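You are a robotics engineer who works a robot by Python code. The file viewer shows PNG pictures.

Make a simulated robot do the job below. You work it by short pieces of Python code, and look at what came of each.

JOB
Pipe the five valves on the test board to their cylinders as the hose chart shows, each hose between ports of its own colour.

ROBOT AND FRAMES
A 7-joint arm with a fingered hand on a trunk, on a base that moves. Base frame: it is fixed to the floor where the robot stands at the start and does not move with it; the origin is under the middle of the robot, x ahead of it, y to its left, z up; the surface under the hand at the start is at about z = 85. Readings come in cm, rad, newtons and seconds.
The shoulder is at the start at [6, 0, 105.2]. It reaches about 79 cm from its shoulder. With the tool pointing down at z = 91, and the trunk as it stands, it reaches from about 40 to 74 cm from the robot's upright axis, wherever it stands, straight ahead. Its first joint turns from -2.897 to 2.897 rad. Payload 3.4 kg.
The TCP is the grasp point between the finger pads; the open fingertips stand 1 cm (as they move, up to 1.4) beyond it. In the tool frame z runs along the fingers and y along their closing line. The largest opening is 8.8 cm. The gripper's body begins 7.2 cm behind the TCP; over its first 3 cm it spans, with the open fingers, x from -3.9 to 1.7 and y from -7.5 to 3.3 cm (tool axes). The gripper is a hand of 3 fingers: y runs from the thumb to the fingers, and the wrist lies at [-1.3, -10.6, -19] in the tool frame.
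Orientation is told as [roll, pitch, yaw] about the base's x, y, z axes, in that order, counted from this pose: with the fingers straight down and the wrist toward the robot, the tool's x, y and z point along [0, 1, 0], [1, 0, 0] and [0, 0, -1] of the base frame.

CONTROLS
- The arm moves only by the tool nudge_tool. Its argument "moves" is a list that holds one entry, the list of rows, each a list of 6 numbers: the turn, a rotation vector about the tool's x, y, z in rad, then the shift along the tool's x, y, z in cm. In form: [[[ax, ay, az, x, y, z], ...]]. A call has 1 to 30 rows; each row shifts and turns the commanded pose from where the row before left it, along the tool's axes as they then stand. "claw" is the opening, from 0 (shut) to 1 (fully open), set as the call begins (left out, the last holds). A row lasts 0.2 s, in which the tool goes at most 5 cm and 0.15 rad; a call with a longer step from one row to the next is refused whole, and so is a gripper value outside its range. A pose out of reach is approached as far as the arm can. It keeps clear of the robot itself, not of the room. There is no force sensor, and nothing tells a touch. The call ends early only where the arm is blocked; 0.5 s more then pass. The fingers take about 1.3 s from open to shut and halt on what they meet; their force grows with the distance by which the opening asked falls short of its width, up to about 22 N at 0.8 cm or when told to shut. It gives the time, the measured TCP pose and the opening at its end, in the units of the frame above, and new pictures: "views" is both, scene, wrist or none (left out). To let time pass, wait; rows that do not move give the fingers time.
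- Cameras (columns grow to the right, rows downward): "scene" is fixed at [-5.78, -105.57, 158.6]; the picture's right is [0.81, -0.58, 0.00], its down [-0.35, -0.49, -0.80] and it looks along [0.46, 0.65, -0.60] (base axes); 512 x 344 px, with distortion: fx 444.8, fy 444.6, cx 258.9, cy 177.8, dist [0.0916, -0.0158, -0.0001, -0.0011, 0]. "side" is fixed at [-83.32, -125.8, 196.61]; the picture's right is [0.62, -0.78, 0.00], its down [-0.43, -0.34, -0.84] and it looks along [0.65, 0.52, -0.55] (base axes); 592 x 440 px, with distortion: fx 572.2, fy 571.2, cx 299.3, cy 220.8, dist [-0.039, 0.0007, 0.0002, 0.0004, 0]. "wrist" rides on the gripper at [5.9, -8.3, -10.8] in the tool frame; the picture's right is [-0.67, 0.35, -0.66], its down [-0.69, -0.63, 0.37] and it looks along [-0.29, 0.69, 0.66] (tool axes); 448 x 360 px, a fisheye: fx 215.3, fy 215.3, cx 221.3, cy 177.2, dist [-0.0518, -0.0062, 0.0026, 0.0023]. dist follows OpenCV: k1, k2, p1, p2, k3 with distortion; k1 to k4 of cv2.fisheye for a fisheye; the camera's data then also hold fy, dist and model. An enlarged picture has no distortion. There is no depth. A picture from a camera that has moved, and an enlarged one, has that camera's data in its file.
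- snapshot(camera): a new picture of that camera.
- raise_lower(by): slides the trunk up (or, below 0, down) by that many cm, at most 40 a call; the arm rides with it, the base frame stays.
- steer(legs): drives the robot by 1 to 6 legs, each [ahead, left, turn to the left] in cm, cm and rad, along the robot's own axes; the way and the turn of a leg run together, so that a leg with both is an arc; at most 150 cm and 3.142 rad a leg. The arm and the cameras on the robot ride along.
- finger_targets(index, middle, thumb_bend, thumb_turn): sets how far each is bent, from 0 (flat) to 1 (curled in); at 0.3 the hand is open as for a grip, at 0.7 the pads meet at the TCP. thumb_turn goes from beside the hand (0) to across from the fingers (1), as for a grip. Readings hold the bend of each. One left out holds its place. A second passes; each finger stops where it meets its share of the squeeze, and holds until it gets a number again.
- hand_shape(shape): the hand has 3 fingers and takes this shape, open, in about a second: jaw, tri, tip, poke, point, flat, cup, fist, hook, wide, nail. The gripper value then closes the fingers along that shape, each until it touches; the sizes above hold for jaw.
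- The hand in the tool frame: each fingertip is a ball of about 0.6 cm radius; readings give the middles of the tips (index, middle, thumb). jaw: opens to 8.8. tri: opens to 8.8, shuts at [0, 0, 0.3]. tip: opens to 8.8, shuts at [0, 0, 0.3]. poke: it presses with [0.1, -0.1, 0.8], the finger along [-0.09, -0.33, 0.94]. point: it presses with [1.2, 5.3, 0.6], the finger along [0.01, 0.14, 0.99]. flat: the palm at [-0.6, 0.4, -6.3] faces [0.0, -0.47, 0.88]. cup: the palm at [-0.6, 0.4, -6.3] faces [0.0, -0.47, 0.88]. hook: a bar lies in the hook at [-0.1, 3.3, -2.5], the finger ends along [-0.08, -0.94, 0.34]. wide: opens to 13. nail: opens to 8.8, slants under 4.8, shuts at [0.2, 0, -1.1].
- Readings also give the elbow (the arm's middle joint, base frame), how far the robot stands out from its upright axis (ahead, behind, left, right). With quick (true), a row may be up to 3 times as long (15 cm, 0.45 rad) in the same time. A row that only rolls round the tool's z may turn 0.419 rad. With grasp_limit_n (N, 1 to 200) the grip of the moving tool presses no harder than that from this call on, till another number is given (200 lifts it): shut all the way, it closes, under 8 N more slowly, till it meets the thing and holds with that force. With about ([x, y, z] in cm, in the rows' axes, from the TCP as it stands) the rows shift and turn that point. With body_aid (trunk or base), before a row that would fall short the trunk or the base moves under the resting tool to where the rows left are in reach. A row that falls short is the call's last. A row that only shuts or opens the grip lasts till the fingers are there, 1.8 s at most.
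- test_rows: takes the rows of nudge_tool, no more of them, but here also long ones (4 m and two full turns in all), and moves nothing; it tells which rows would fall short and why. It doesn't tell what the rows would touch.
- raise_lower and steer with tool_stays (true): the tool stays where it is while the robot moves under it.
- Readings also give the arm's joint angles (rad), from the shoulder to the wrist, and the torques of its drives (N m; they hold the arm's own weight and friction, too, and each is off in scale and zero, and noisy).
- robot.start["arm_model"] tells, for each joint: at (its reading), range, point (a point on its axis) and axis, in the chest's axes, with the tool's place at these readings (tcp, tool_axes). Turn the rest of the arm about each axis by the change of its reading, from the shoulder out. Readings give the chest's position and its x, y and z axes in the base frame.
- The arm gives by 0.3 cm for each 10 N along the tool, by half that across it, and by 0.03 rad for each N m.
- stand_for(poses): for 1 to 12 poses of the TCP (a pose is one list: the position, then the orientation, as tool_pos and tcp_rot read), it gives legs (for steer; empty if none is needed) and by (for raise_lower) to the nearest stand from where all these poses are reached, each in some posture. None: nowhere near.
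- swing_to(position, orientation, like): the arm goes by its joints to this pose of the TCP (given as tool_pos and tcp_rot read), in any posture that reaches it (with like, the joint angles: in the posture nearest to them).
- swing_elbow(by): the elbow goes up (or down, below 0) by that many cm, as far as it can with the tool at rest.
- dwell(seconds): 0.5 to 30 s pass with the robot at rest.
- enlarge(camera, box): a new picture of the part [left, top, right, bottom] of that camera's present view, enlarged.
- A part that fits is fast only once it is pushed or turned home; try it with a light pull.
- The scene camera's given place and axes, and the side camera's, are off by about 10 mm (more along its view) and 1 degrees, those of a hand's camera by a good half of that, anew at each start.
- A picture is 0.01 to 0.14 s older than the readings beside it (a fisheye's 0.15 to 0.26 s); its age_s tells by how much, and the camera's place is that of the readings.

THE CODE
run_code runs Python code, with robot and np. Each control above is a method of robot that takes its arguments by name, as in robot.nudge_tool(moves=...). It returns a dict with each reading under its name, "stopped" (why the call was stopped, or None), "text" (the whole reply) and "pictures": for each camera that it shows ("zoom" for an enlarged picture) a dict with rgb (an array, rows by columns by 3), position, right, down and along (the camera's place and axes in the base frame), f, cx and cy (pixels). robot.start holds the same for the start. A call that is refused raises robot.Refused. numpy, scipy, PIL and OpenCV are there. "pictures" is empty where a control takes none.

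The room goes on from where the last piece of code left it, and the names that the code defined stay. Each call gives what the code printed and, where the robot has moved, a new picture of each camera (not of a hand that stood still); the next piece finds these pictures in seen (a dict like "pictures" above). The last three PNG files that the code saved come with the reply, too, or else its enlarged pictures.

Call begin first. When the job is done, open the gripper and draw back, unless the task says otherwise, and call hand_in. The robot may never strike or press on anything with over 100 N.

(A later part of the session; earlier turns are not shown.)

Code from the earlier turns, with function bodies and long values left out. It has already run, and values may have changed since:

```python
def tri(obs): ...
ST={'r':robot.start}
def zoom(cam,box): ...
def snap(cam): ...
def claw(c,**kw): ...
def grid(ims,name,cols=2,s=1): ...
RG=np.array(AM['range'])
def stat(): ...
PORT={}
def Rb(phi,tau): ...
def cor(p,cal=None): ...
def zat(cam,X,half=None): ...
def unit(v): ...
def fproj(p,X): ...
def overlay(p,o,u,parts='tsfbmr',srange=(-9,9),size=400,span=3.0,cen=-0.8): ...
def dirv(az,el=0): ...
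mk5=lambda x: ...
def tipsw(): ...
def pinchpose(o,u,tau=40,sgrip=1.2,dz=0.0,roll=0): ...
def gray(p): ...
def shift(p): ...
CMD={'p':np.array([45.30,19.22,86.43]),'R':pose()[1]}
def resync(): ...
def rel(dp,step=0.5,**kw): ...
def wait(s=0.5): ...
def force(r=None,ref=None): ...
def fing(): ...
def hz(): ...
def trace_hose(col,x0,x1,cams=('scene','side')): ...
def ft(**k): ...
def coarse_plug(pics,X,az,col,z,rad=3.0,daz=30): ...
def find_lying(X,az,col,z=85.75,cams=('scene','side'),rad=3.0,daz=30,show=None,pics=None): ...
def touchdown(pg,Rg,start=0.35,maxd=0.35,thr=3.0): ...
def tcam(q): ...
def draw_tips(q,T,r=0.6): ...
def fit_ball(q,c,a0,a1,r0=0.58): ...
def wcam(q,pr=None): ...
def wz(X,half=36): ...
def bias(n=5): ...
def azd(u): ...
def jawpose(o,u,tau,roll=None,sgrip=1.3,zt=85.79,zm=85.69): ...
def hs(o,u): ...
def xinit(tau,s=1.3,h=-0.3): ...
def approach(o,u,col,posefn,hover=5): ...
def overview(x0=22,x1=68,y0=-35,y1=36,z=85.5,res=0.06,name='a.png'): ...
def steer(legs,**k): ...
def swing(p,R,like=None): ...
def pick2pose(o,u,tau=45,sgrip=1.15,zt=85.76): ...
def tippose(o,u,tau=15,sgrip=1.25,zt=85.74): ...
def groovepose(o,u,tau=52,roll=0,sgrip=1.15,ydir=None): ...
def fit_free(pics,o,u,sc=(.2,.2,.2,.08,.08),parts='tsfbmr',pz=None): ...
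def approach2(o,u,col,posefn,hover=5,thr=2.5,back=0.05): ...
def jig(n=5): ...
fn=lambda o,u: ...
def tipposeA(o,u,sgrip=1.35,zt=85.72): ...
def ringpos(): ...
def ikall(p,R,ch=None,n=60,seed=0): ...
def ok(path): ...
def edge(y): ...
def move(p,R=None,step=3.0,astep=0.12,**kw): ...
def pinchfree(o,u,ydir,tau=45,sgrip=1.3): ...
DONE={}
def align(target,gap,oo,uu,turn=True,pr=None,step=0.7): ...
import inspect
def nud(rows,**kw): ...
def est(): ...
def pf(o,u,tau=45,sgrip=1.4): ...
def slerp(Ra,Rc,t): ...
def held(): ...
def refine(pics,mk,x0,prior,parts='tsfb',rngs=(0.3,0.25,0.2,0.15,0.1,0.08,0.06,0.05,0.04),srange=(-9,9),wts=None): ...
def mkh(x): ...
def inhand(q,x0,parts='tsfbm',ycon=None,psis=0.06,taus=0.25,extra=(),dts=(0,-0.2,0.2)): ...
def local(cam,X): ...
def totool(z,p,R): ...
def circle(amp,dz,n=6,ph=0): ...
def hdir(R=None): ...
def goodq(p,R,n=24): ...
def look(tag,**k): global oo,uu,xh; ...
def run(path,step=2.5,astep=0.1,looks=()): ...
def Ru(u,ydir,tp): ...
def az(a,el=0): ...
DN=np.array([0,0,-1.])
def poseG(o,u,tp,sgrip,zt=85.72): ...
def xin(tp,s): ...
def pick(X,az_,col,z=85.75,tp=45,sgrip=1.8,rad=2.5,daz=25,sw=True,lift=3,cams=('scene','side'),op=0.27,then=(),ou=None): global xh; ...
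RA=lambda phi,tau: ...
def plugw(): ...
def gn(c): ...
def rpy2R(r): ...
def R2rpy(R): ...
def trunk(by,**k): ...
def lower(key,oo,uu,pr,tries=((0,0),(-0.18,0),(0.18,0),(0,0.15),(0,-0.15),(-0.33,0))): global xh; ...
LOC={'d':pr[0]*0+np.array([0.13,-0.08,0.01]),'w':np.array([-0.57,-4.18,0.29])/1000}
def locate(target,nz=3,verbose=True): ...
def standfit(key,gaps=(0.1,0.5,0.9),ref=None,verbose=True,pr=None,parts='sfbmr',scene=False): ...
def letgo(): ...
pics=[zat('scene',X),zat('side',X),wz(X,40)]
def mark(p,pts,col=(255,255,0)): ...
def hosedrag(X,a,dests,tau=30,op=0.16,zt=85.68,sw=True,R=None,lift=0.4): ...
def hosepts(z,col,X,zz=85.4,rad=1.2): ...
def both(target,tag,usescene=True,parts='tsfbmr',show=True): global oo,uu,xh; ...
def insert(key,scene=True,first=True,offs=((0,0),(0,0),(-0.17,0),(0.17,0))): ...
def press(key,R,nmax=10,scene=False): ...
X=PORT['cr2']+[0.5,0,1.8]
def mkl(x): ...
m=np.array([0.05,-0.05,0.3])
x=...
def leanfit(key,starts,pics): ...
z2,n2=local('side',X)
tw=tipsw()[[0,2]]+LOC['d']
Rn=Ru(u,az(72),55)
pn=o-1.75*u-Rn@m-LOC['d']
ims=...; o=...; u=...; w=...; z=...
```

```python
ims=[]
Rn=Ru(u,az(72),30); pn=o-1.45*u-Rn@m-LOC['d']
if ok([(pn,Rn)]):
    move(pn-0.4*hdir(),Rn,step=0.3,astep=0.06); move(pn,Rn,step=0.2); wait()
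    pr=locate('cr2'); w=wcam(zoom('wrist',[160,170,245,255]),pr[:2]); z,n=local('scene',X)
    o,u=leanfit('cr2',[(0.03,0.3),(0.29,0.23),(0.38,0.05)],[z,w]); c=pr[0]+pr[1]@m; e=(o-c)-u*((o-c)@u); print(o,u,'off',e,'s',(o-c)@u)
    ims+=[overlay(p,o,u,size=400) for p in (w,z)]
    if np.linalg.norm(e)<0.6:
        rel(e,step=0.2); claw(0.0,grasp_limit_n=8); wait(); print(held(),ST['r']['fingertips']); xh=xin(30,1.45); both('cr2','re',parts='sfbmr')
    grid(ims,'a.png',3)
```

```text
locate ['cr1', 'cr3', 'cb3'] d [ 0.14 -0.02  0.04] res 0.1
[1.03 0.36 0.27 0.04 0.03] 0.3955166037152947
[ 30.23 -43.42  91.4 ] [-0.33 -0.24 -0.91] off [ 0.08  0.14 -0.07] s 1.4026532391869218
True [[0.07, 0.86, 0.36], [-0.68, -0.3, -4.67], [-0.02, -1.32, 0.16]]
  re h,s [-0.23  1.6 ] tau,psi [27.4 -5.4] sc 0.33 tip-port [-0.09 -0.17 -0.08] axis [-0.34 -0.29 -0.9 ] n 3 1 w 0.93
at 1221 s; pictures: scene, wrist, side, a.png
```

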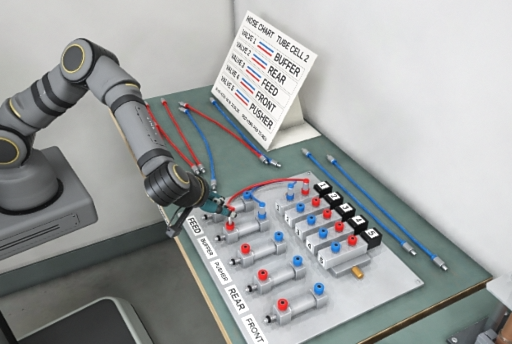

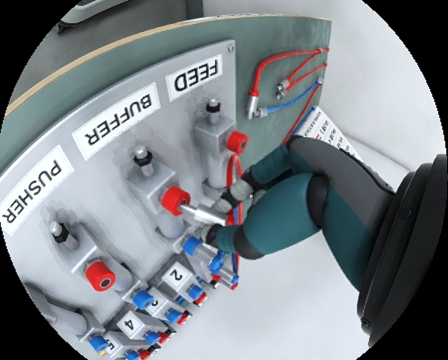

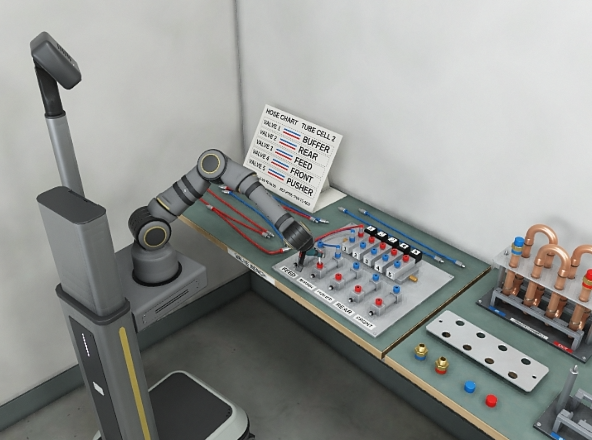

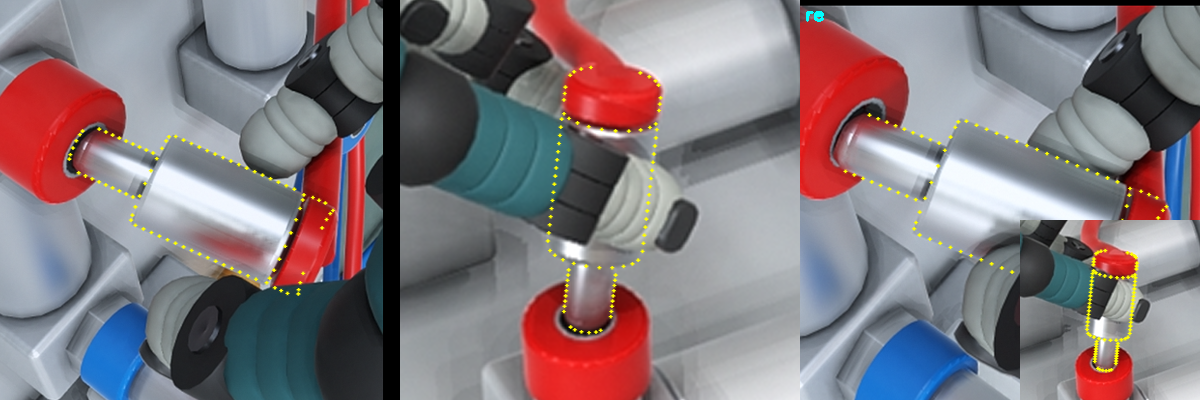

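```python
ims=[]
rel([0,0,0.6],step=0.3)
d=insert('cr2'); print('depth',d)
if d>0.38:
    letgo(); x=press('cr2',Rb(-20,50))
stat(); grid(ims,'a.png',4)
```

```text
locate ['cr2', 'cr1', 'cr3', 'cb3'] d [ 0.13  0.01 -0.07] res 0.4
  tip-port [-0.11 -0.13  0.45] axis [-0.34 -0.29 -0.9 ]
  a h,s [-0.23  1.58] tau,psi [24.5 -8.1] sc 0.33 tip-port [-0.22 -0.1   0.82] axis [-0.06 -0.04 -1.  ] n 0 1 w 0.93
  tip-port [-0.22 -0.1   0.82] axis [-0.06 -0.04 -1.  ]
  b h,s [-0.27  1.58] tau,psi [24.7 -8.1] sc 0.39 tip-port [0.03 0.01 0.58] axis [ 0. -0. -1.] n 0 1 w 0.93
  try0 h,s [-0.26  1.48] tau,psi [26.3 -7. ] sc 0.34 tip-port [ 0.09 -0.04 -0.25] axis [ 0.04  0.01 -1.  ] n 0 1 w 0.93
   F [-0.8 -0.2  1.3]
  cr2 gap 0.89 lean(deg) x -0.5 y -0.0 off [-0.   -0.07] score 0.34 n 0
  cr2 gap 0.74 lean(deg) x 0.4 y -1.4 off [0.12 0.08] score 0.35 n 0
   F [-0.6  0.1  3. ] 0.93
depth 0.4550450405808997
  cr2 gap 0.67 lean(deg) x 0.3 y -0.8 off [ 0.01 -0.02] score 0.15 n 4
  press 0 over 0.70 F [ 0. -0. -1.] gap 0.72 lean 3.5 1.4 [0.03, 0.81, 0.43]
  press 1 over 0.76 F [-0. -0. -0.] gap 0.63 lean 5.2 0.8 [0.03, 0.81, 0.43]
  press 2 over 1.13 F [ 0. -0. -0.] gap 0.91 lean -8.6 -1.4 [0.03, 0.81, 0.43]
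  press 3 over 1.14 F [-0. -0. -0.] gap 0.92 lean -8.4 -0.9 [0.03, 0.81, 0.43]
  press 4 over 1.07 F [-1. -0.  0.] gap 0.84 lean -4.3 -1.9 [0.03, 0.81, 0.43]
  press 5 over 1.05 F [ 0. -0. -1.] gap 0.82 lean -2.8 -1.5 [0.03, 0.81, 0.43]
  press 6 over 0.78 F [ 0. -0. -0.] gap 0.56 lean 5.5 0.4 [0.03, 0.81, 0.43]
  press 7 over 0.85 F [ 0. -0. -1.] gap 0.56 lean 3.6 1.3 [0.03, 0.81, 0.43]
  press 8 over 1.20 F [ 0. -0. -1.] gap 0.91 lean -6.9 -0.9 [0.03, 0.81, 0.43]
  press 9 over 1.18 F [ 0. -0. -0.] gap 0.89 lean -7.9 2.8 [0.03, 0.81, 0.43]
  cr2 gap 0.20 lean(deg) x 0.6 y 5.9 off [-0.01  0.02] score 0.12 n 4
t 1269.1 p [29.54, -44.51, 96.07] rot [-0.697, 0.004, 1.215] w 0.48 q [0.717, 0.787, -0.691, 1.393, -1.815, -1.607, 0.037] el [10.65, -21.26, 121.25] base [-9.35, -6.45, 0.001] tr [-52.3, 6.7]
at 1269 s; pictures: scene, wrist, side, a.png
```

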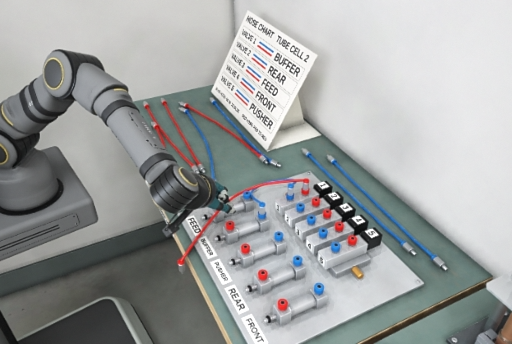

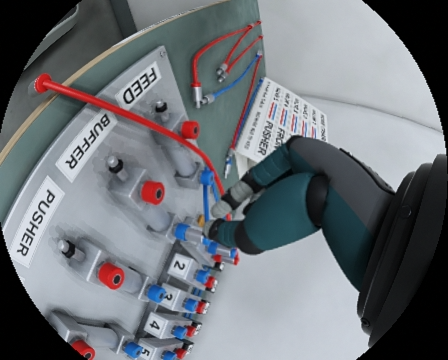

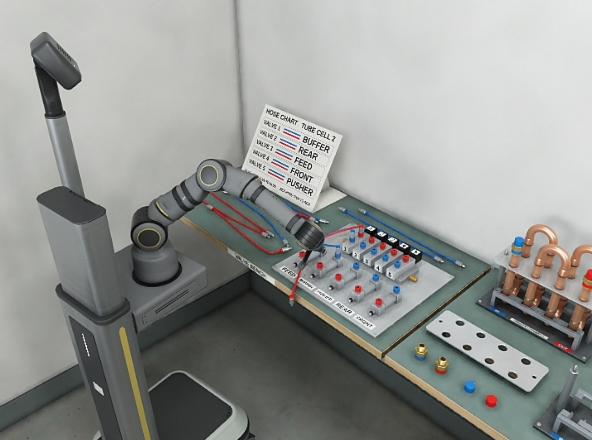

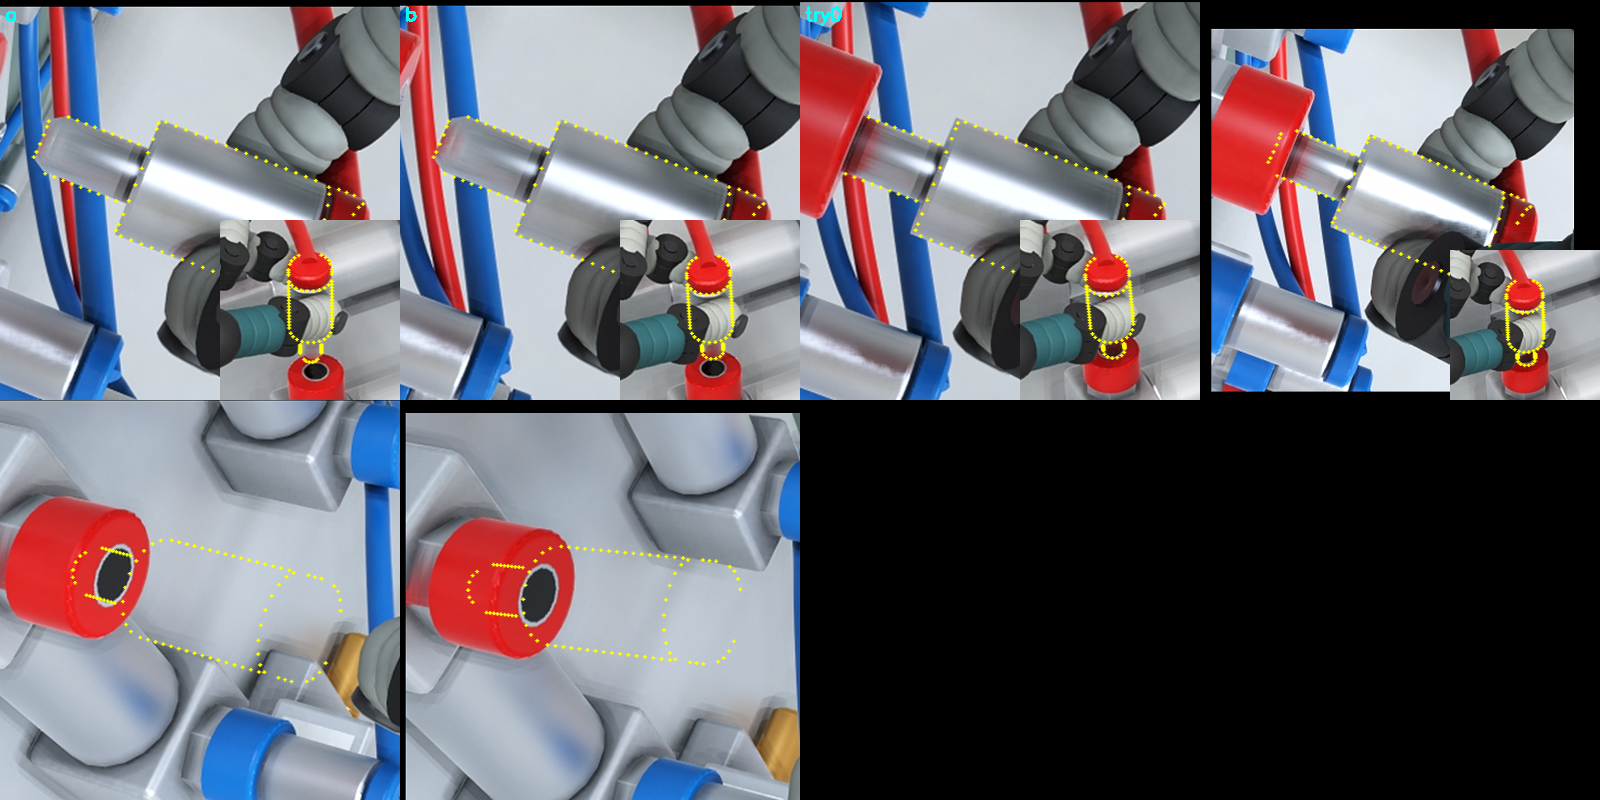

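```python
DONE.pop('cr2',None)
move(CMD['p']+[0,0,5],step=2); wait(1)
s_=cor(snap('scene')); d_=cor(snap('side'))
X=tri([s_,d_],[np.array([181,265.]),np.array([292,300.])]); print(X)
X=X[0] if isinstance(X,tuple) else X
pics=[zat('scene',X),zat('side',X),wz(X)]
grid(pics,'a.png',3)
```

```text
Traceback (most recent call last):
  File "code144", line 4, in <module>
    X=tri([s_,d_],[np.array([181,265.]),np.array([292,300.])]); print(X)
TypeError: tri() takes 1 positional argument but 2 were given
at 1271 s; pictures: scene, wrist, side
```

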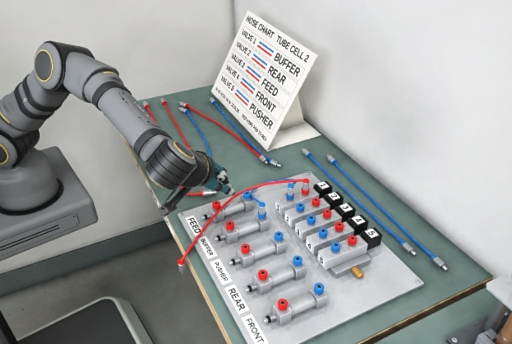

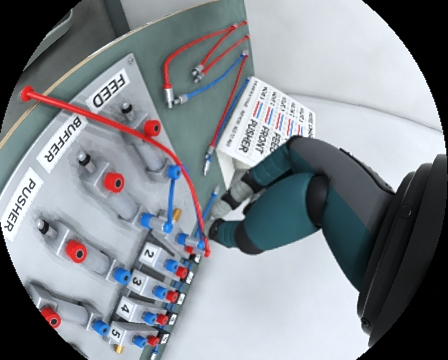

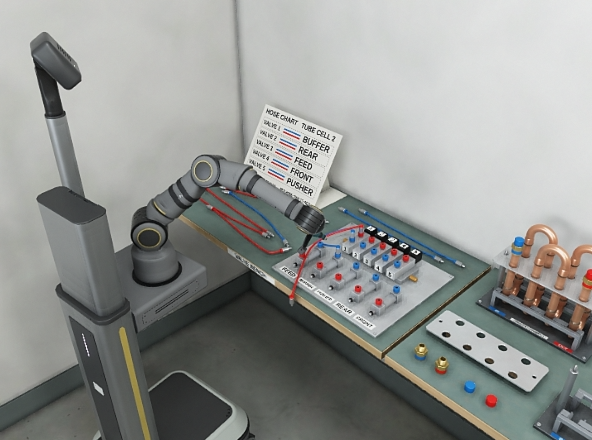

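```python
w_=wcam(snap('wrist'))
X=tri([(s_,np.array([181,263.])),(d_,np.array([292,297.])),(w_,np.array([27,95.]))]); print(X)
X=X[0] if isinstance(X,tuple) else X
pics=[zat('scene',X),zat('side',X),wz(X)]
def freefit(pics,o,u,so=0.5,su=0.3,parts='tsfbmr',rngs=(0.5,0.4,0.3,0.25,0.2,0.15,0.1,0.08,0.06,0.05,0.04)):
    u=unit(np.array(u,float)); e1=unit(np.cross(u,[0.6,0.5,0.4])); e2=np.cross(u,e1)
    mk=lambda x:(o+x[:3],unit(u+x[3]*e1+x[4]*e2))
    x,s=refine(pics,mk,np.zeros(5),lambda x:np.r_[x[:3]/so,x[3:]/su],parts,rngs=rngs); return (*mk(x),s)
o,u,s=freefit(pics,X+[0,0,-2.4],DN); print(o,u,s)
grid([overlay(p,o,u,size=400,span=4) for p in pics],'a.png',3)
```

```text
(array([ 17.88, -42.36,  84.33]), [0.05779659446681727, 0.039841916917248824, 0.034478993099620325])
[ 17.72 -42.36  82.25] [-0.02 -0.03 -1.  ] 0.27726217582557483
at 1271 s; pictures: a.png
```

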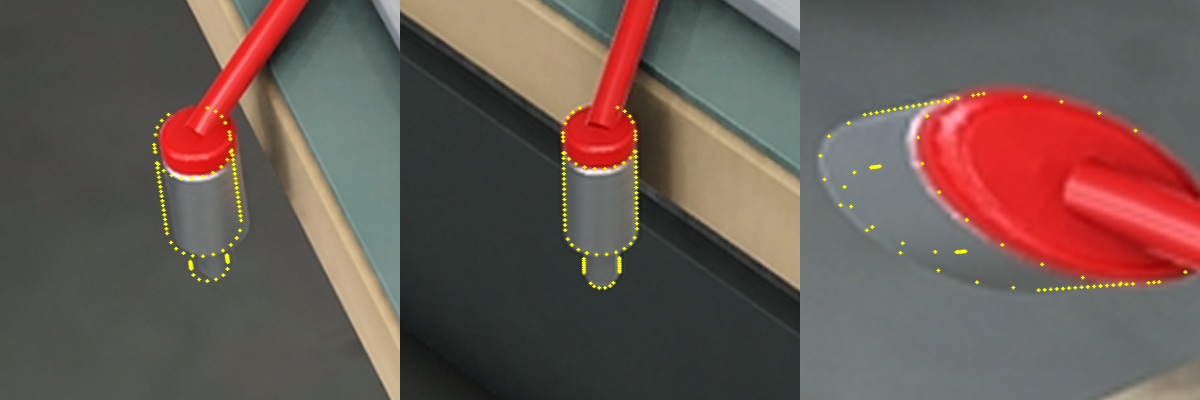

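```python
ims=[]
def pinchat(o,u,R,sgrip=1.7,back=3.0,F=9,corr=True):
    "pinch a plug that hangs or stands free, coming along the fingers' heading"
    global xh
    m=np.array([0.05,-0.05,0.3]); h=hdir(R); pn=o-sgrip*u-R@m
    claw(0.27); move(pn-back*h+[0,0,1.5],R,step=2,astep=0.1); move(pn-1.6*h+[0,0,1.0],R,step=1); wait(1)
    o2,u2,s=freefit([wz(o-u*0.8)],o,u,so=0.3,su=0.05); print(' wrist fit',o2,u2,'%.2f'%s)
    pn=o2-sgrip*u2-R@m-bias(3); move(pn-0.6*h,R,step=0.6); move(pn,R,step=0.3); wait()
    w=wz(o2-u2*0.8); o3,u3,s=freefit([w],o2,u2,so=0.15,su=0.05,rngs=(0.3,0.2,0.15,0.1,0.08,0.06,0.05,0.04)); ims.append(overlay(w,o3,u3))
    p,Rr=est(); e=(o3-sgrip*u3)-(p+Rr@m); print(' off',e,'%.2f'%s)
    if corr and np.linalg.norm(e)<0.6: rel(e*0.7,step=0.2)
    claw(0.0,grasp_limit_n=F); wait(); xh=xin(np.degrees(np.arctan2(R[:,2]@u,R[:,0]@u)),sgrip); look('closed',parts='tsfbmr'); return held()
Rn=Rb(-20,50); pn=o-1.7*u-[0.15,0,0]
pre=[(np.array([20,-42,99.]),Rn),(pn-3.0*hdir(Rn)+[0,0,5],Rn)]
pathC=[(pn+[-0.3,0,4],Rn),(np.array([19,-42.5,95.]),Rn),(np.array([25,-43.2,97.]),Rn),(PORT['cr2']+[0,0,4.8],Rn)]
if ok(pre+[(pn-3*hdir(Rn),Rn),(pn,Rn)]+pathC):
    for p_,R_ in pre: move(p_,R_)
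    print(pinchat(o-[0.15,0,0],u,Rn))
stat(); grid(ims,'a.png',3)
```

```text
wrist fit [ 17.62 -42.23  82.03] [ 0.01 -0.   -1.  ] 0.53
 off [-0.1   0.03  0.06] 0.69
closed t 1281.8 o [ 1.2  -0.5   1.61] h,s [-0.1   2.01] tau,psi [50.31 -7.5 ] sc 0.49 w 0.84 [[0.06, 0.82, 0.42], [-0.01, -1.33, 0.17]]
True
t 1281.8 p [17.55, -42.3, 84.11] rot [-0.696, 0.003, 1.215] w 0.84 q [0.89, 0.894, -0.668, 1.712, -1.857, -1.569, -0.456] el [9.27, -24.68, 119.08] base [-9.35, -6.45, 0.001] tr [-52.3, 6.7]
at 1282 s; pictures: scene, wrist, side, a.png
```

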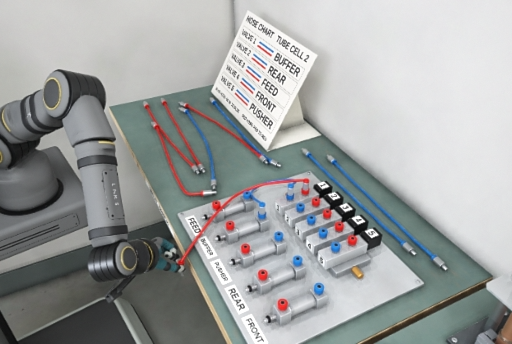

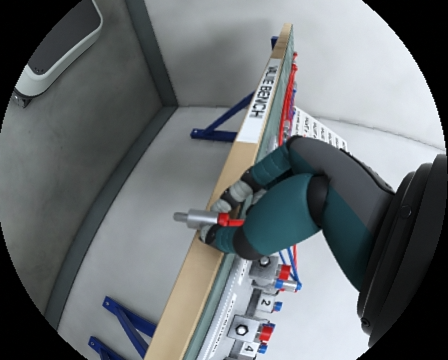

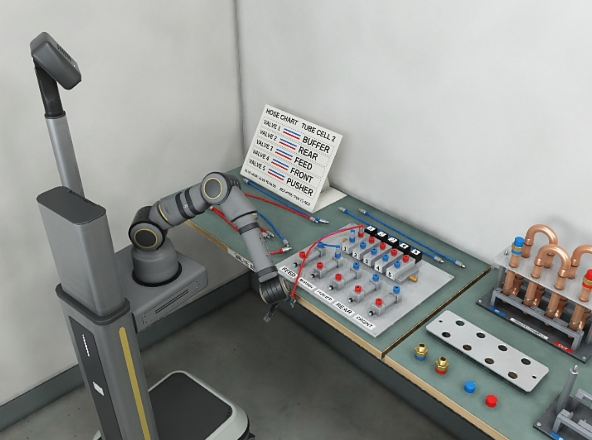

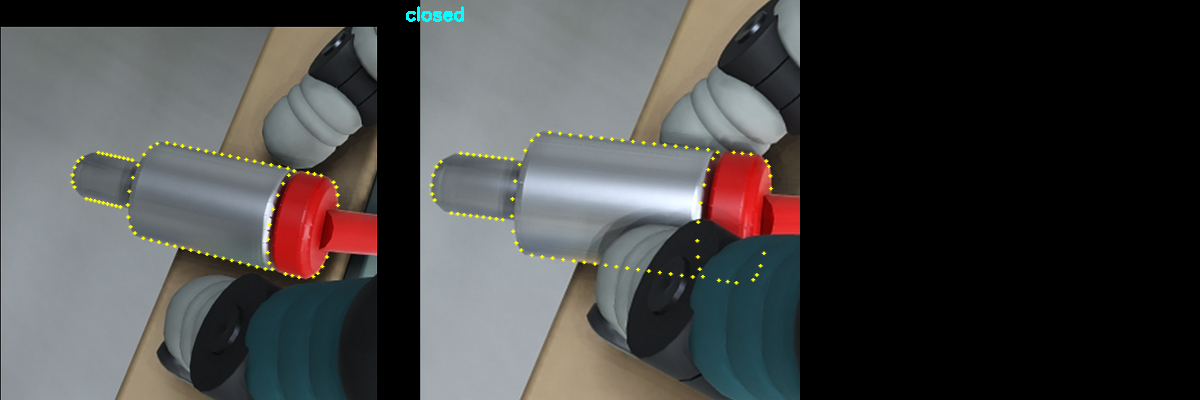

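```python
def letgo(back=3.2):
    claw(0.23); h=hdir(); move(CMD['p']-back*h+[0,0,-0.1],step=0.8); move(CMD['p']-0.6*h+[0,0,3.2],step=1.2)
src=inspect.getsource(press).replace("x,im=standfit(key,[0.5,0.8],pr=pr,scene=scene); ims.append(im)","x,im=standfit(key,[0.5,0.8],pr=pr,scene=scene); ims.append(im)\n    if standfit.s<0.3: print('no plug seen'); DONE.pop(key); return None").replace("path=[(top-2.5*h+[0,0,2.4],R)","path=[(top-3.5*h+[0,0,2.4],R)")
SRC={'press':src}; exec(src)
src=inspect.getsource(standfit).replace("o,u=mk(x)\n","o,u=mk(x); standfit.s=s\n"); SRC['standfit']=src; exec(src)
src=inspect.getsource(insert).replace("if x[0]<0.76 or","if x[0]<0.69 or"); SRC['insert']=src; exec(src)
ims=[]
if run(pathC,step=2.0):
    wait(); look('hover',dts=(0,))
    d=insert('cr2'); print('depth',d)
    if d>0.42:
        letgo(); x=press('cr2',Rb(-20,50))
stat(); grid(ims,'a.png',4)
```

```text
hover t 1287.1 o [ 1.28 -0.54  1.59] h,s [-0.1   2.04] tau,psi [48.44 -8.08] sc 0.43 w 0.84 [[0.17, 0.79, 0.4], [-0.01, -1.33, 0.17]]
  locate ['cr2', 'cr1', 'cr3', 'cb1'] d [0.24 0.06 0.03] res 0.1
  tip-port [-0.07 -0.68  1.66] axis [-0.08 -0.12 -0.99]
  a h,s [-0.31  2.12] tau,psi [46.6 -9.8] sc 0.34 tip-port [ 0.07 -0.01  0.75] axis [-0.04 -0.01 -1.  ] n 4 1 w 0.84
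  try0 h,s [-0.3   2.09] tau,psi [ 47.6 -10.8] sc 0.30 tip-port [-0.02  0.01 -0.24] axis [-0.03 -0.04 -1.  ] n 4 1 w 0.84
   F [-0.4 -0.1  2.1]
  cr2 gap 0.96 lean(deg) x 1.9 y 2.3 off [-0.01  0.01] score 0.32 n 4
  cr2 gap 0.89 lean(deg) x 0.3 y -0.6 off [-0.02  0.  ] score 0.34 n 3
   F [0.4 0.3 3.9] 0.84
  cr2 gap 0.78 lean(deg) x 0.8 y 1.3 off [-0.03  0.01] score 0.32 n 3
   F [ 0.3 -0.   4.9] 0.84
  cr2 gap 0.76 lean(deg) x 0.3 y -0.1 off [-0.    0.01] score 0.32 n 3
   F [ 1.5 -0.2  4.6] 0.84
  cr2 gap 0.66 lean(deg) x -0.5 y 0.1 off [-0.04  0.  ] score 0.30 n 3
   F [1.3 0.6 3.6] 0.84
depth 0.5437086528504581
  cr2 gap 0.69 lean(deg) x 1.2 y 1.5 off [-0.03  0.  ] score 0.59 n 4
  press 0 over 0.51 F [ 1. -1. 14.] gap 0.55 lean 1.1 -1.9 [0.08, 0.72, 0.24]
  press 1 over 0.67 F [ 3. -2. 17.] gap 0.46 lean 1.4 0.1 [0.08, 0.72, 0.24]
  press 2 over 0.72 F [ 2. -1. 17.] gap 0.33 lean 0.7 1.0 [0.11, 0.66, 0.39]
  press 3 over 0.58 F [ 1. -1. 15.] gap 0.05 lean 0.9 1.3 [0.11, 0.87, 0.29]
  press 4 over 0.79 F [ 1. -2. 21.] gap 0.02 lean -0.3 0.4 [0.11, 0.81, 0.28]
  cr2 gap 0.03 lean(deg) x -0.1 y 0.2 off [-0.05 -0.01] score 0.64 n 4
t 1322.2 p [29.47, -44.49, 95.39] rot [-0.701, 0.002, 1.216] w 0.34 q [0.742, 0.784, -0.649, 1.4, -1.833, -1.587, 0.024] el [10.79, -21.5, 121.13] base [-9.35, -6.45, 0.001] tr [-52.3, 6.7]
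at 1322 s; pictures: scene, wrist, side, a.png
```

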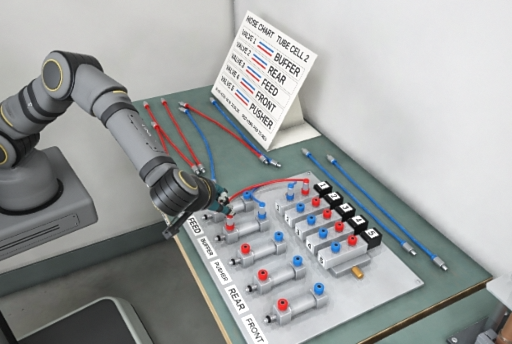

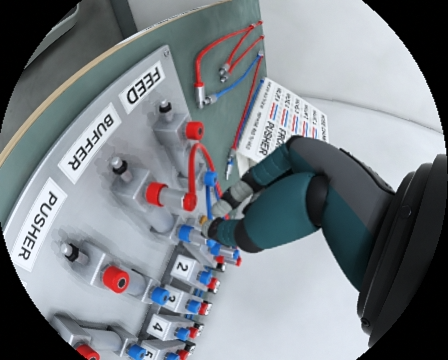

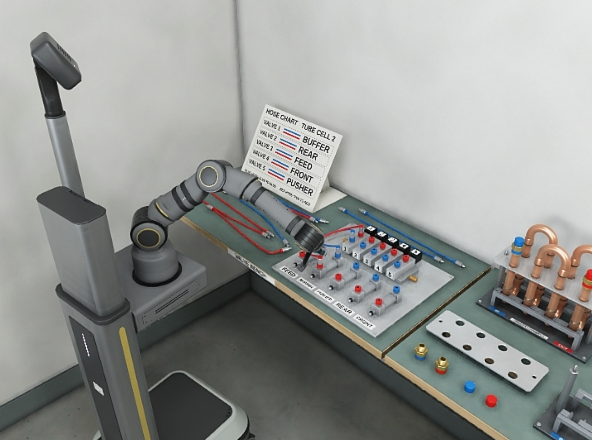

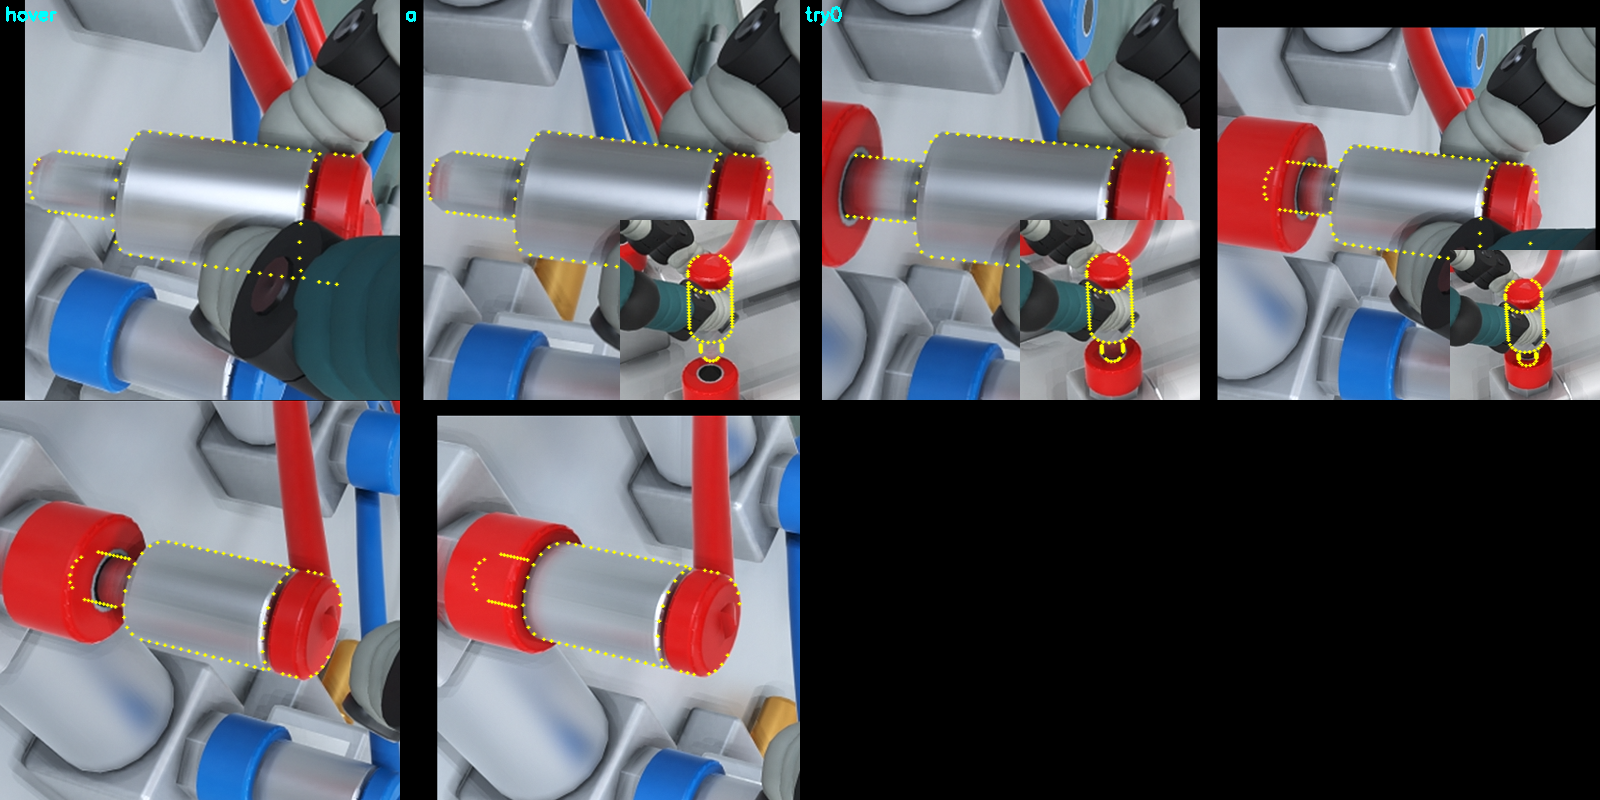

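```python
path=[(CMD['p']+[0,0,12],CMD['R']),(np.array([42,-25,112.]),Rb(-60,60))]
if ok(path):
    for p_,R_ in path: move(p_,R_,step=4,astep=0.14)
steer([[5.3,-8,0]]); trunk(6.3)
ims=[]
o,u=find_lying(np.array([49,16.]),105,'b',rad=1.5,show=ims); o=o-[0.25,0,0]
pg,Rg=poseG(o,u,48,1.8); swing(pg+[-3,0,14],Rg,like=goodq(pg+[0,0,8],Rg)); claw(0.23); stat()
ims+=[wz(o,45),zat('scene',PORT['cb1']+[0,-3,0],45)]
grid(ims,'a.png',2)
```

```text
base [-4.17, -14.36, 0.003] None
plug [49.55 16.9  85.75] az 90.7 scores 5.6 0.35
t 1332.6 p [46.35, 14.82, 99.88] rot [0.837, -0.002, 0.012] w 1.81 q [-0.298, 0.438, 0.105, 2.019, -0.869, -0.41, 1.641] el [15.43, -9.86, 133.61] base [-4.17, -14.36, 0.003] tr [-58.6, 0.4]
at 1333 s; pictures: scene, wrist, side, a.png
```

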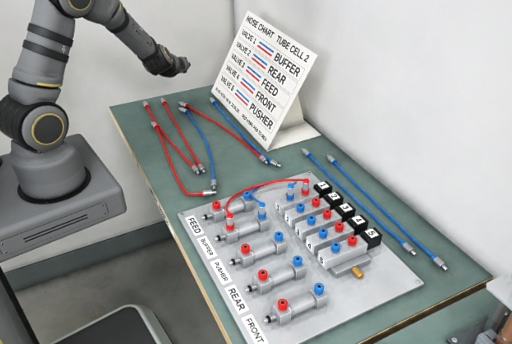

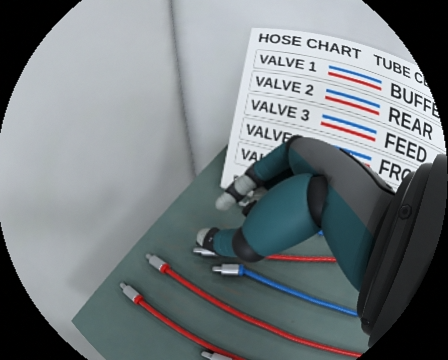

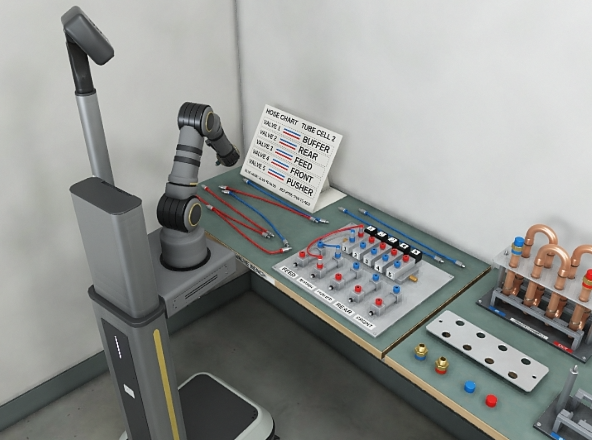

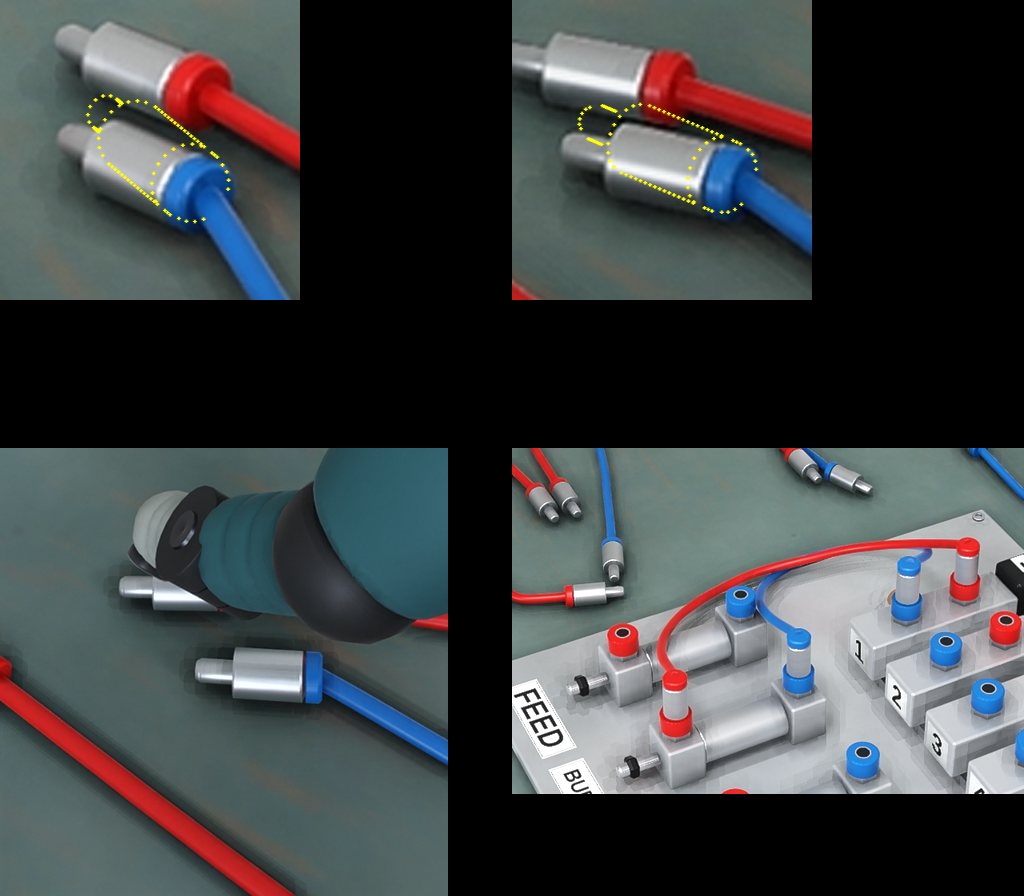

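```python
def find_lying(X,az_,col,z=85.75,cams=('scene','side'),rad=3.0,daz=30,show=None,pics=None,quiet=False):
    "X near the middle of a plug's body lying at height z, az_ (deg) of its stem"
    X=np.r_[X[:2],z]; pics=pics or [zat(c,X,None if rad<4 else 40) for c in cams]
    o,a,cs=coarse_plug(pics,X,az_,col,z,rad,daz); mid=o[:2]-1.8*dirv(a)[:2]
    mk=lambda x:(np.r_[x[:2],z],dirv(x[2])); res=[]
    for da in ((0,-0.3,0.3) if daz>10 else (0,)):
        s0=np.r_[mid+1.8*dirv(a+da)[:2],a+da]
        res.append(refine(pics,mk,s0,lambda x:np.r_[(x[:2]-s0[:2])/1.0,(x[2]-s0[2])/0.5],'tsfbmr'))
    x,s=max(res,key=lambda r:r[1]); o,u=mk(x); find_lying.s=s
    if show is not None: show+= [overlay(p,o,u,size=300) for p in pics]
    if not quiet: print('plug',o,'az %.1f'%np.degrees(x[2]),'scores %.1f %.2f'%(cs,s))
    return o,u
def pick(X,az_,col,z=85.75,tp=48,sgrip=1.8,rad=2.5,daz=25,sw=True,lift=3,cams=('scene','side'),op=0.26,then=(),ou=None,F=10):
    global xh
    if ou is None: o,u=find_lying(np.array(X,float),az_,col,z=z,rad=rad,daz=daz,cams=cams); o=o-[0.25,0,0]
    else: o,u=ou
    fn=lambda o,u:poseG(o,u,tp,sgrip); pg,Rg=fn(o,u)
    claw(op)
    if sw: swing(pg+[0,0,10],Rg,like=goodq(pg+[0,0,8],Rg))
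    if not ok([(pg+[0,0,5],Rg),(pg,Rg),(pg+[0,0,3],Rg)]+list(then)): return False
    move(pg+[0,0,5],Rg); move(pg+[0,0,2.6],Rg,step=1.5); wait()
    o2,u2=find_lying(o-1.2*u,azd(u),col,z=o[2],rad=0.8,daz=12,pics=[wz(o-u*0.8)],quiet=True)
    if find_lying.s>0.25 and np.linalg.norm(o2-o)<1.0: o,u=o2,u2
    pg,Rg=fn(o,u); pg=pg-bias(3); move(pg+[0,0,1.4],Rg,step=1.2); move(pg+[0,0,0.7],Rg,step=0.4); wait()
    o,u=find_lying(o-1.2*u,azd(u),col,z=o[2],rad=0.6,daz=6,pics=[wz(o-u*0.8)],show=ims)
    pg,Rg=fn(o,u); pg=pg-bias(4)
    rs=[move(pg+[0,0,zz],Rg) for zz in (0.5,0.4,0.3)]; r0={'joint torques':np.mean([r['joint torques'] for r in rs[1:]],0)}; zz=0.3; log=[]
    while zz>-0.35:
        zz-=0.08; r=move(pg+[0,0,zz],Rg); Fz=force(r,r0)[2]; log.append((round(zz,2),round(float(Fz),1)))
        if Fz>2.5 and zz<0.1: break
    print('touch',log[-3:],'tips',tipsw()[[0,2],2])
    claw(0.0,grasp_limit_n=F); wait()
    xh=xin(tp,sgrip)
    if not held(): print('not held',ST['r']['width'],ST['r']['fingertips']); ims.append(hz()); return False
    rel([0,0,1.2],step=0.6); rel([0,0,lift-1.2],step=1.2); look('lift',parts='tsfbmr'); return held()
def hangpath(F,N,Ra,phi1,tp,ztop=131.0):
    "lift the held end on an arc about the lying end N, turning the plug plumb while the hose is slack"
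    N=np.r_[N[:2],85.75]; d=unit(np.r_[(F-N)[:2],0]); phi0=azd(-d); phi0=phi0-360*(phi0>90)
    pt=lambda th,r: N+r*(d*np.cos(np.radians(th))+np.array([0,0,np.sin(np.radians(th))]))
    return [(pt(16,35.5),slerp(Ra,Rb(phi0,tp),0.6)),(pt(36,34.5),Rb(phi0+0.3*(phi1-phi0),tp)),(pt(62,36.5),Rb(phi0+0.7*(phi1-phi0),tp)),(pt(84,40),Rb(phi1,tp)),(np.r_[N[:2],ztop],Rb(phi1,tp))]
def laypath(Pk,key,phi0,phi1,tp):
    "set the hanging plug down so that it ends at Pk, and come over the port"
    Pk=np.r_[Pk[:2],85.75]; K=PORT[key]; d=unit(np.r_[(K-Pk)[:2],0]); D=np.linalg.norm((K-Pk)[:2]); S=Pk-5*d; Z=lambda p,z:np.r_[p[:2],z]
    return [(Z(S,131.5),Rb(phi0,tp)),(Z(S+0.5*d,128.5),Rb(phi0,tp)),(Z(Pk+5*d,125),Rb(phi0,tp)),(Z(Pk+15*d,121.3),Rb(phi0,tp)),(Z(Pk+min(25,D-3)*d,111.5),Rb((phi0+phi1)/2,tp)),(Z(K-1.0*d,102),Rb(phi1,tp)),(K+[0,0,5.8],Rb(phi1,tp))]
ims=[]
o,u=find_lying(np.array([49,16.]),106,'b',rad=1.2,daz=15,pics=[wz(o-u,45)],show=ims)
pg,Rg=poseG(o,u,48,1.8)
pH=hangpath(pg,np.array([38.2,-22.]),Rg,-25,48); pL=laypath(np.array([45.,-18]),'vb2',-25,-20,46)
g=pick(None,None,'b',ou=(o,u),op=0.23,sw=False,then=pH+pL); stat()
grid(ims,'a.png',3)
```

```text
plug [48.49 16.26 85.75] az 105.7 scores 5.5 0.58
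plug [48.52 16.26 85.75] az 106.0 scores 2.5 0.59
touch [(0.06, 0.3), (-0.02, 0.6), (-0.1, 2.6)] tips [85.72 85.75]
lift t 1345.6 o [ 1.3  -0.12  1.69] h,s [-0.04  2.13] tau,psi [51.18 -0.53] sc 0.59 w 1.58 [[0.04, 1.08, 0.36], [0.1, -1.18, 0.2]]
t 1345.6 p [49.13, 14.34, 88.84] rot [0.833, 0.001, 0.276] w 1.58 q [-0.169, 0.901, 0.124, 1.672, -1.276, -0.62, 1.686] el [24.53, -9.77, 125.16] base [-4.17, -14.36, 0.003] tr [-58.6, 0.4]
at 1346 s; pictures: scene, wrist, side, a.png
```

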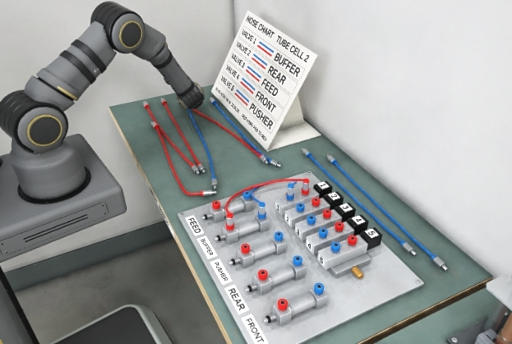

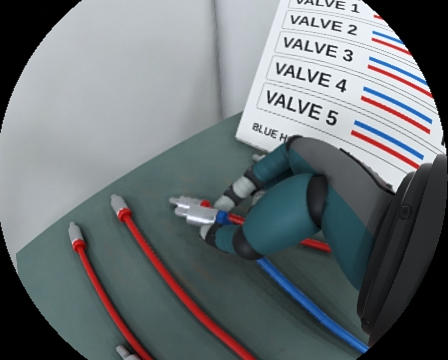

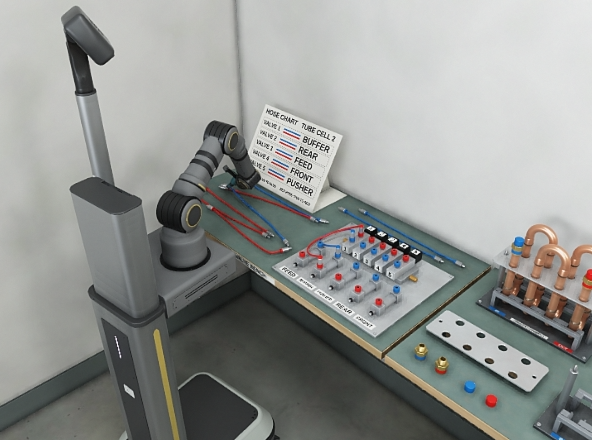

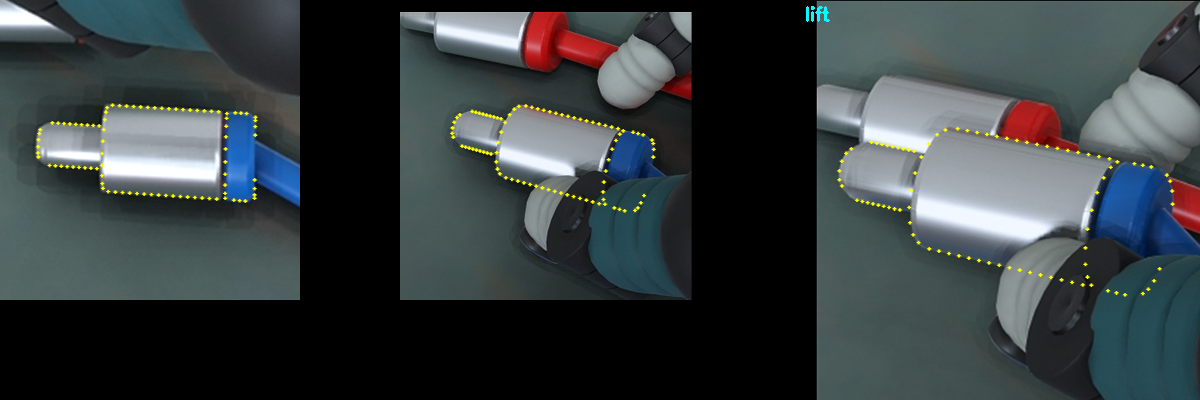

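```python
ims=[]
def tau(): return np.degrees(xh[3])
g=run(pH,step=3.0,astep=0.13,looks=(1,4)); ims.append(snap('scene'))
if g and 25<tau()<70:
    g=run(pL[:2],step=2.0) and run(pL[2:],step=3.0); wait(); look('hover',dts=(0,)); ims.append(snap('scene'))
stat(); grid(ims,'a.png',3)
```

```text
OFF/STOPPED: None [ 0.13  0.4  -0.72] [ 0.1  -0.    0.03] ['out of reach, approached as far as the arm can: row 8 (row 8: joint 7 at its end (1 is at the shoulder); short by 0.8 cm and 0.105 rad)']
t 1348.1 p [48.14, 11.08, 94.82] rot [-0.003, 0.118, -0.032] w 1.54 q [-1.456, 1.508, -1.627, 1.597, -1.573, -1.101, 3.012] el [8.52, 11.28, 113.04] base [-4.18, -14.36, 0.003] tr [-58.6, 0.4]
at 1348 s; pictures: scene, wrist, side, a.png
```

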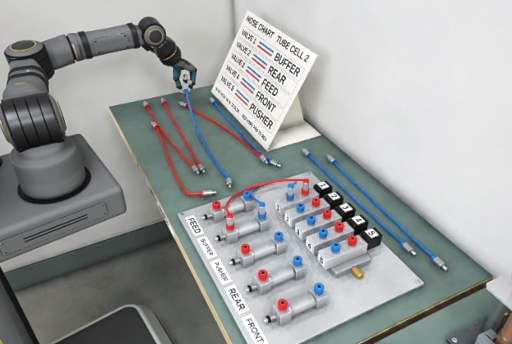

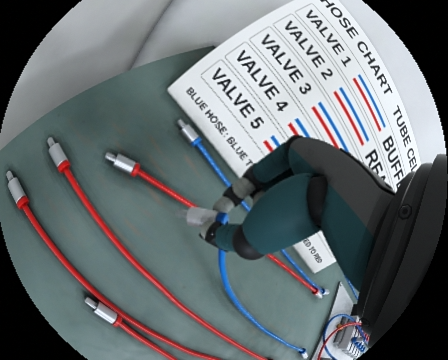

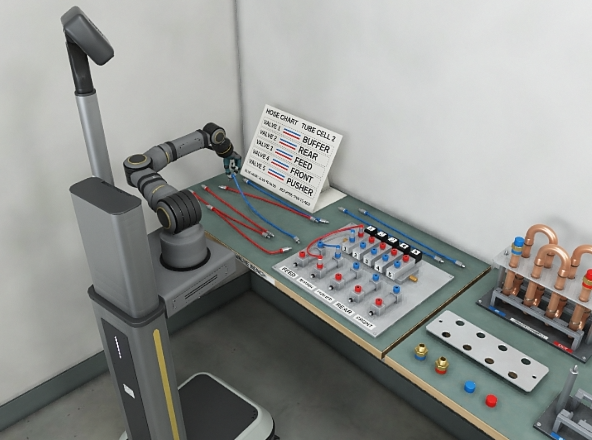

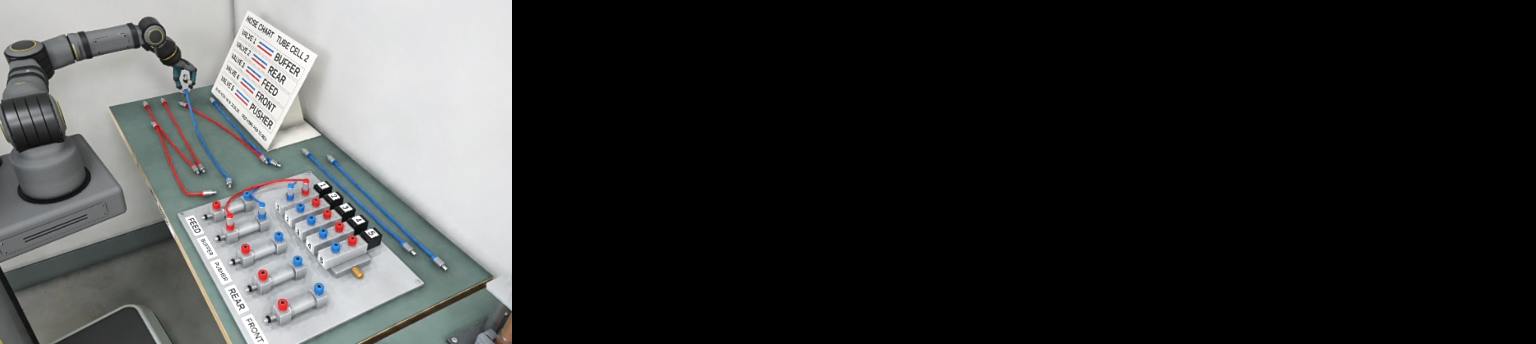

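```python
ims=[]
Rg=poseG(o,u,48,1.8)[1]; pdn=np.array([48.3,13.5,86.15])
if ok([(pdn+[0,0,4],Rg),(pdn,Rg)]):
    move(pdn+[0,0,4],Rg,step=2); stat(); look('back',dts=(0,)); move(pdn,Rg,step=1.0); claw(0.25); rel([0,0,10],step=3)
def goodq(p,R,n=30):
    s=[a for a in ikall(p,R,n=n) if a[2][1]>0]; out=[]
    for m_,e_,q in s:
        for fl in (0,1):
            q=q.copy()
            if fl: q[4]+=np.pi*(1 if q[4]<0 else -1); q[5]*=-1; q[6]+=np.pi*(1 if q[6]<0 else -1)
            mg=min((q-RG[:,0]).min(),(RG[:,1]-q).min())
            if mg>0.1 and q[5]>0: out.append((min(mg,0.6)+0.02*(e_-120)-0.15*abs(q[2])-0.15*abs(q[4])-0.1*abs(q[6]),q))
    return max(out,key=lambda a:a[0])[1] if out else None
q=goodq(CMD['p']+[-4,0,10],Rg); print(q)
move(CMD['p']+[-6,-6,12],step=3); stat()
grid(ims+[zat('scene',np.array([48,14,86.]))],'a.png',3)
```

```text
t 1350.2 p [48.35, 13.43, 90.22] rot [0.838, -0.002, 0.279] w 1.57 q [-1.122, 1.37, -1.138, 1.737, -0.665, -1.354, 2.241] el [16.25, 7.33, 115.03] base [-4.17, -14.36, 0.003] tr [-58.6, 0.4]
back t 1350.2 o [0.97 0.09 2.08] h,s [-0.42  2.25] tau,psi [54.22  3.57] sc 0.36 w 1.57 [[-0.03, 1.08, 0.12], [0.1, -1.18, 0.2]]
[ 0.77  0.77  1.31  1.95 -0.02  0.18  0.18]
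t 1355.9 p [42.2, 7.34, 108.19] rot [0.836, -0.004, 0.276] w 1.83 q [-1.363, 1.045, -1.628, 2.077, -1.073, -1.599, 2.386] el [10.27, 7.16, 124.52] base [-4.17, -14.36, 0.003] tr [-58.6, 0.4]
at 1356 s; pictures: scene, wrist, side, a.png
```

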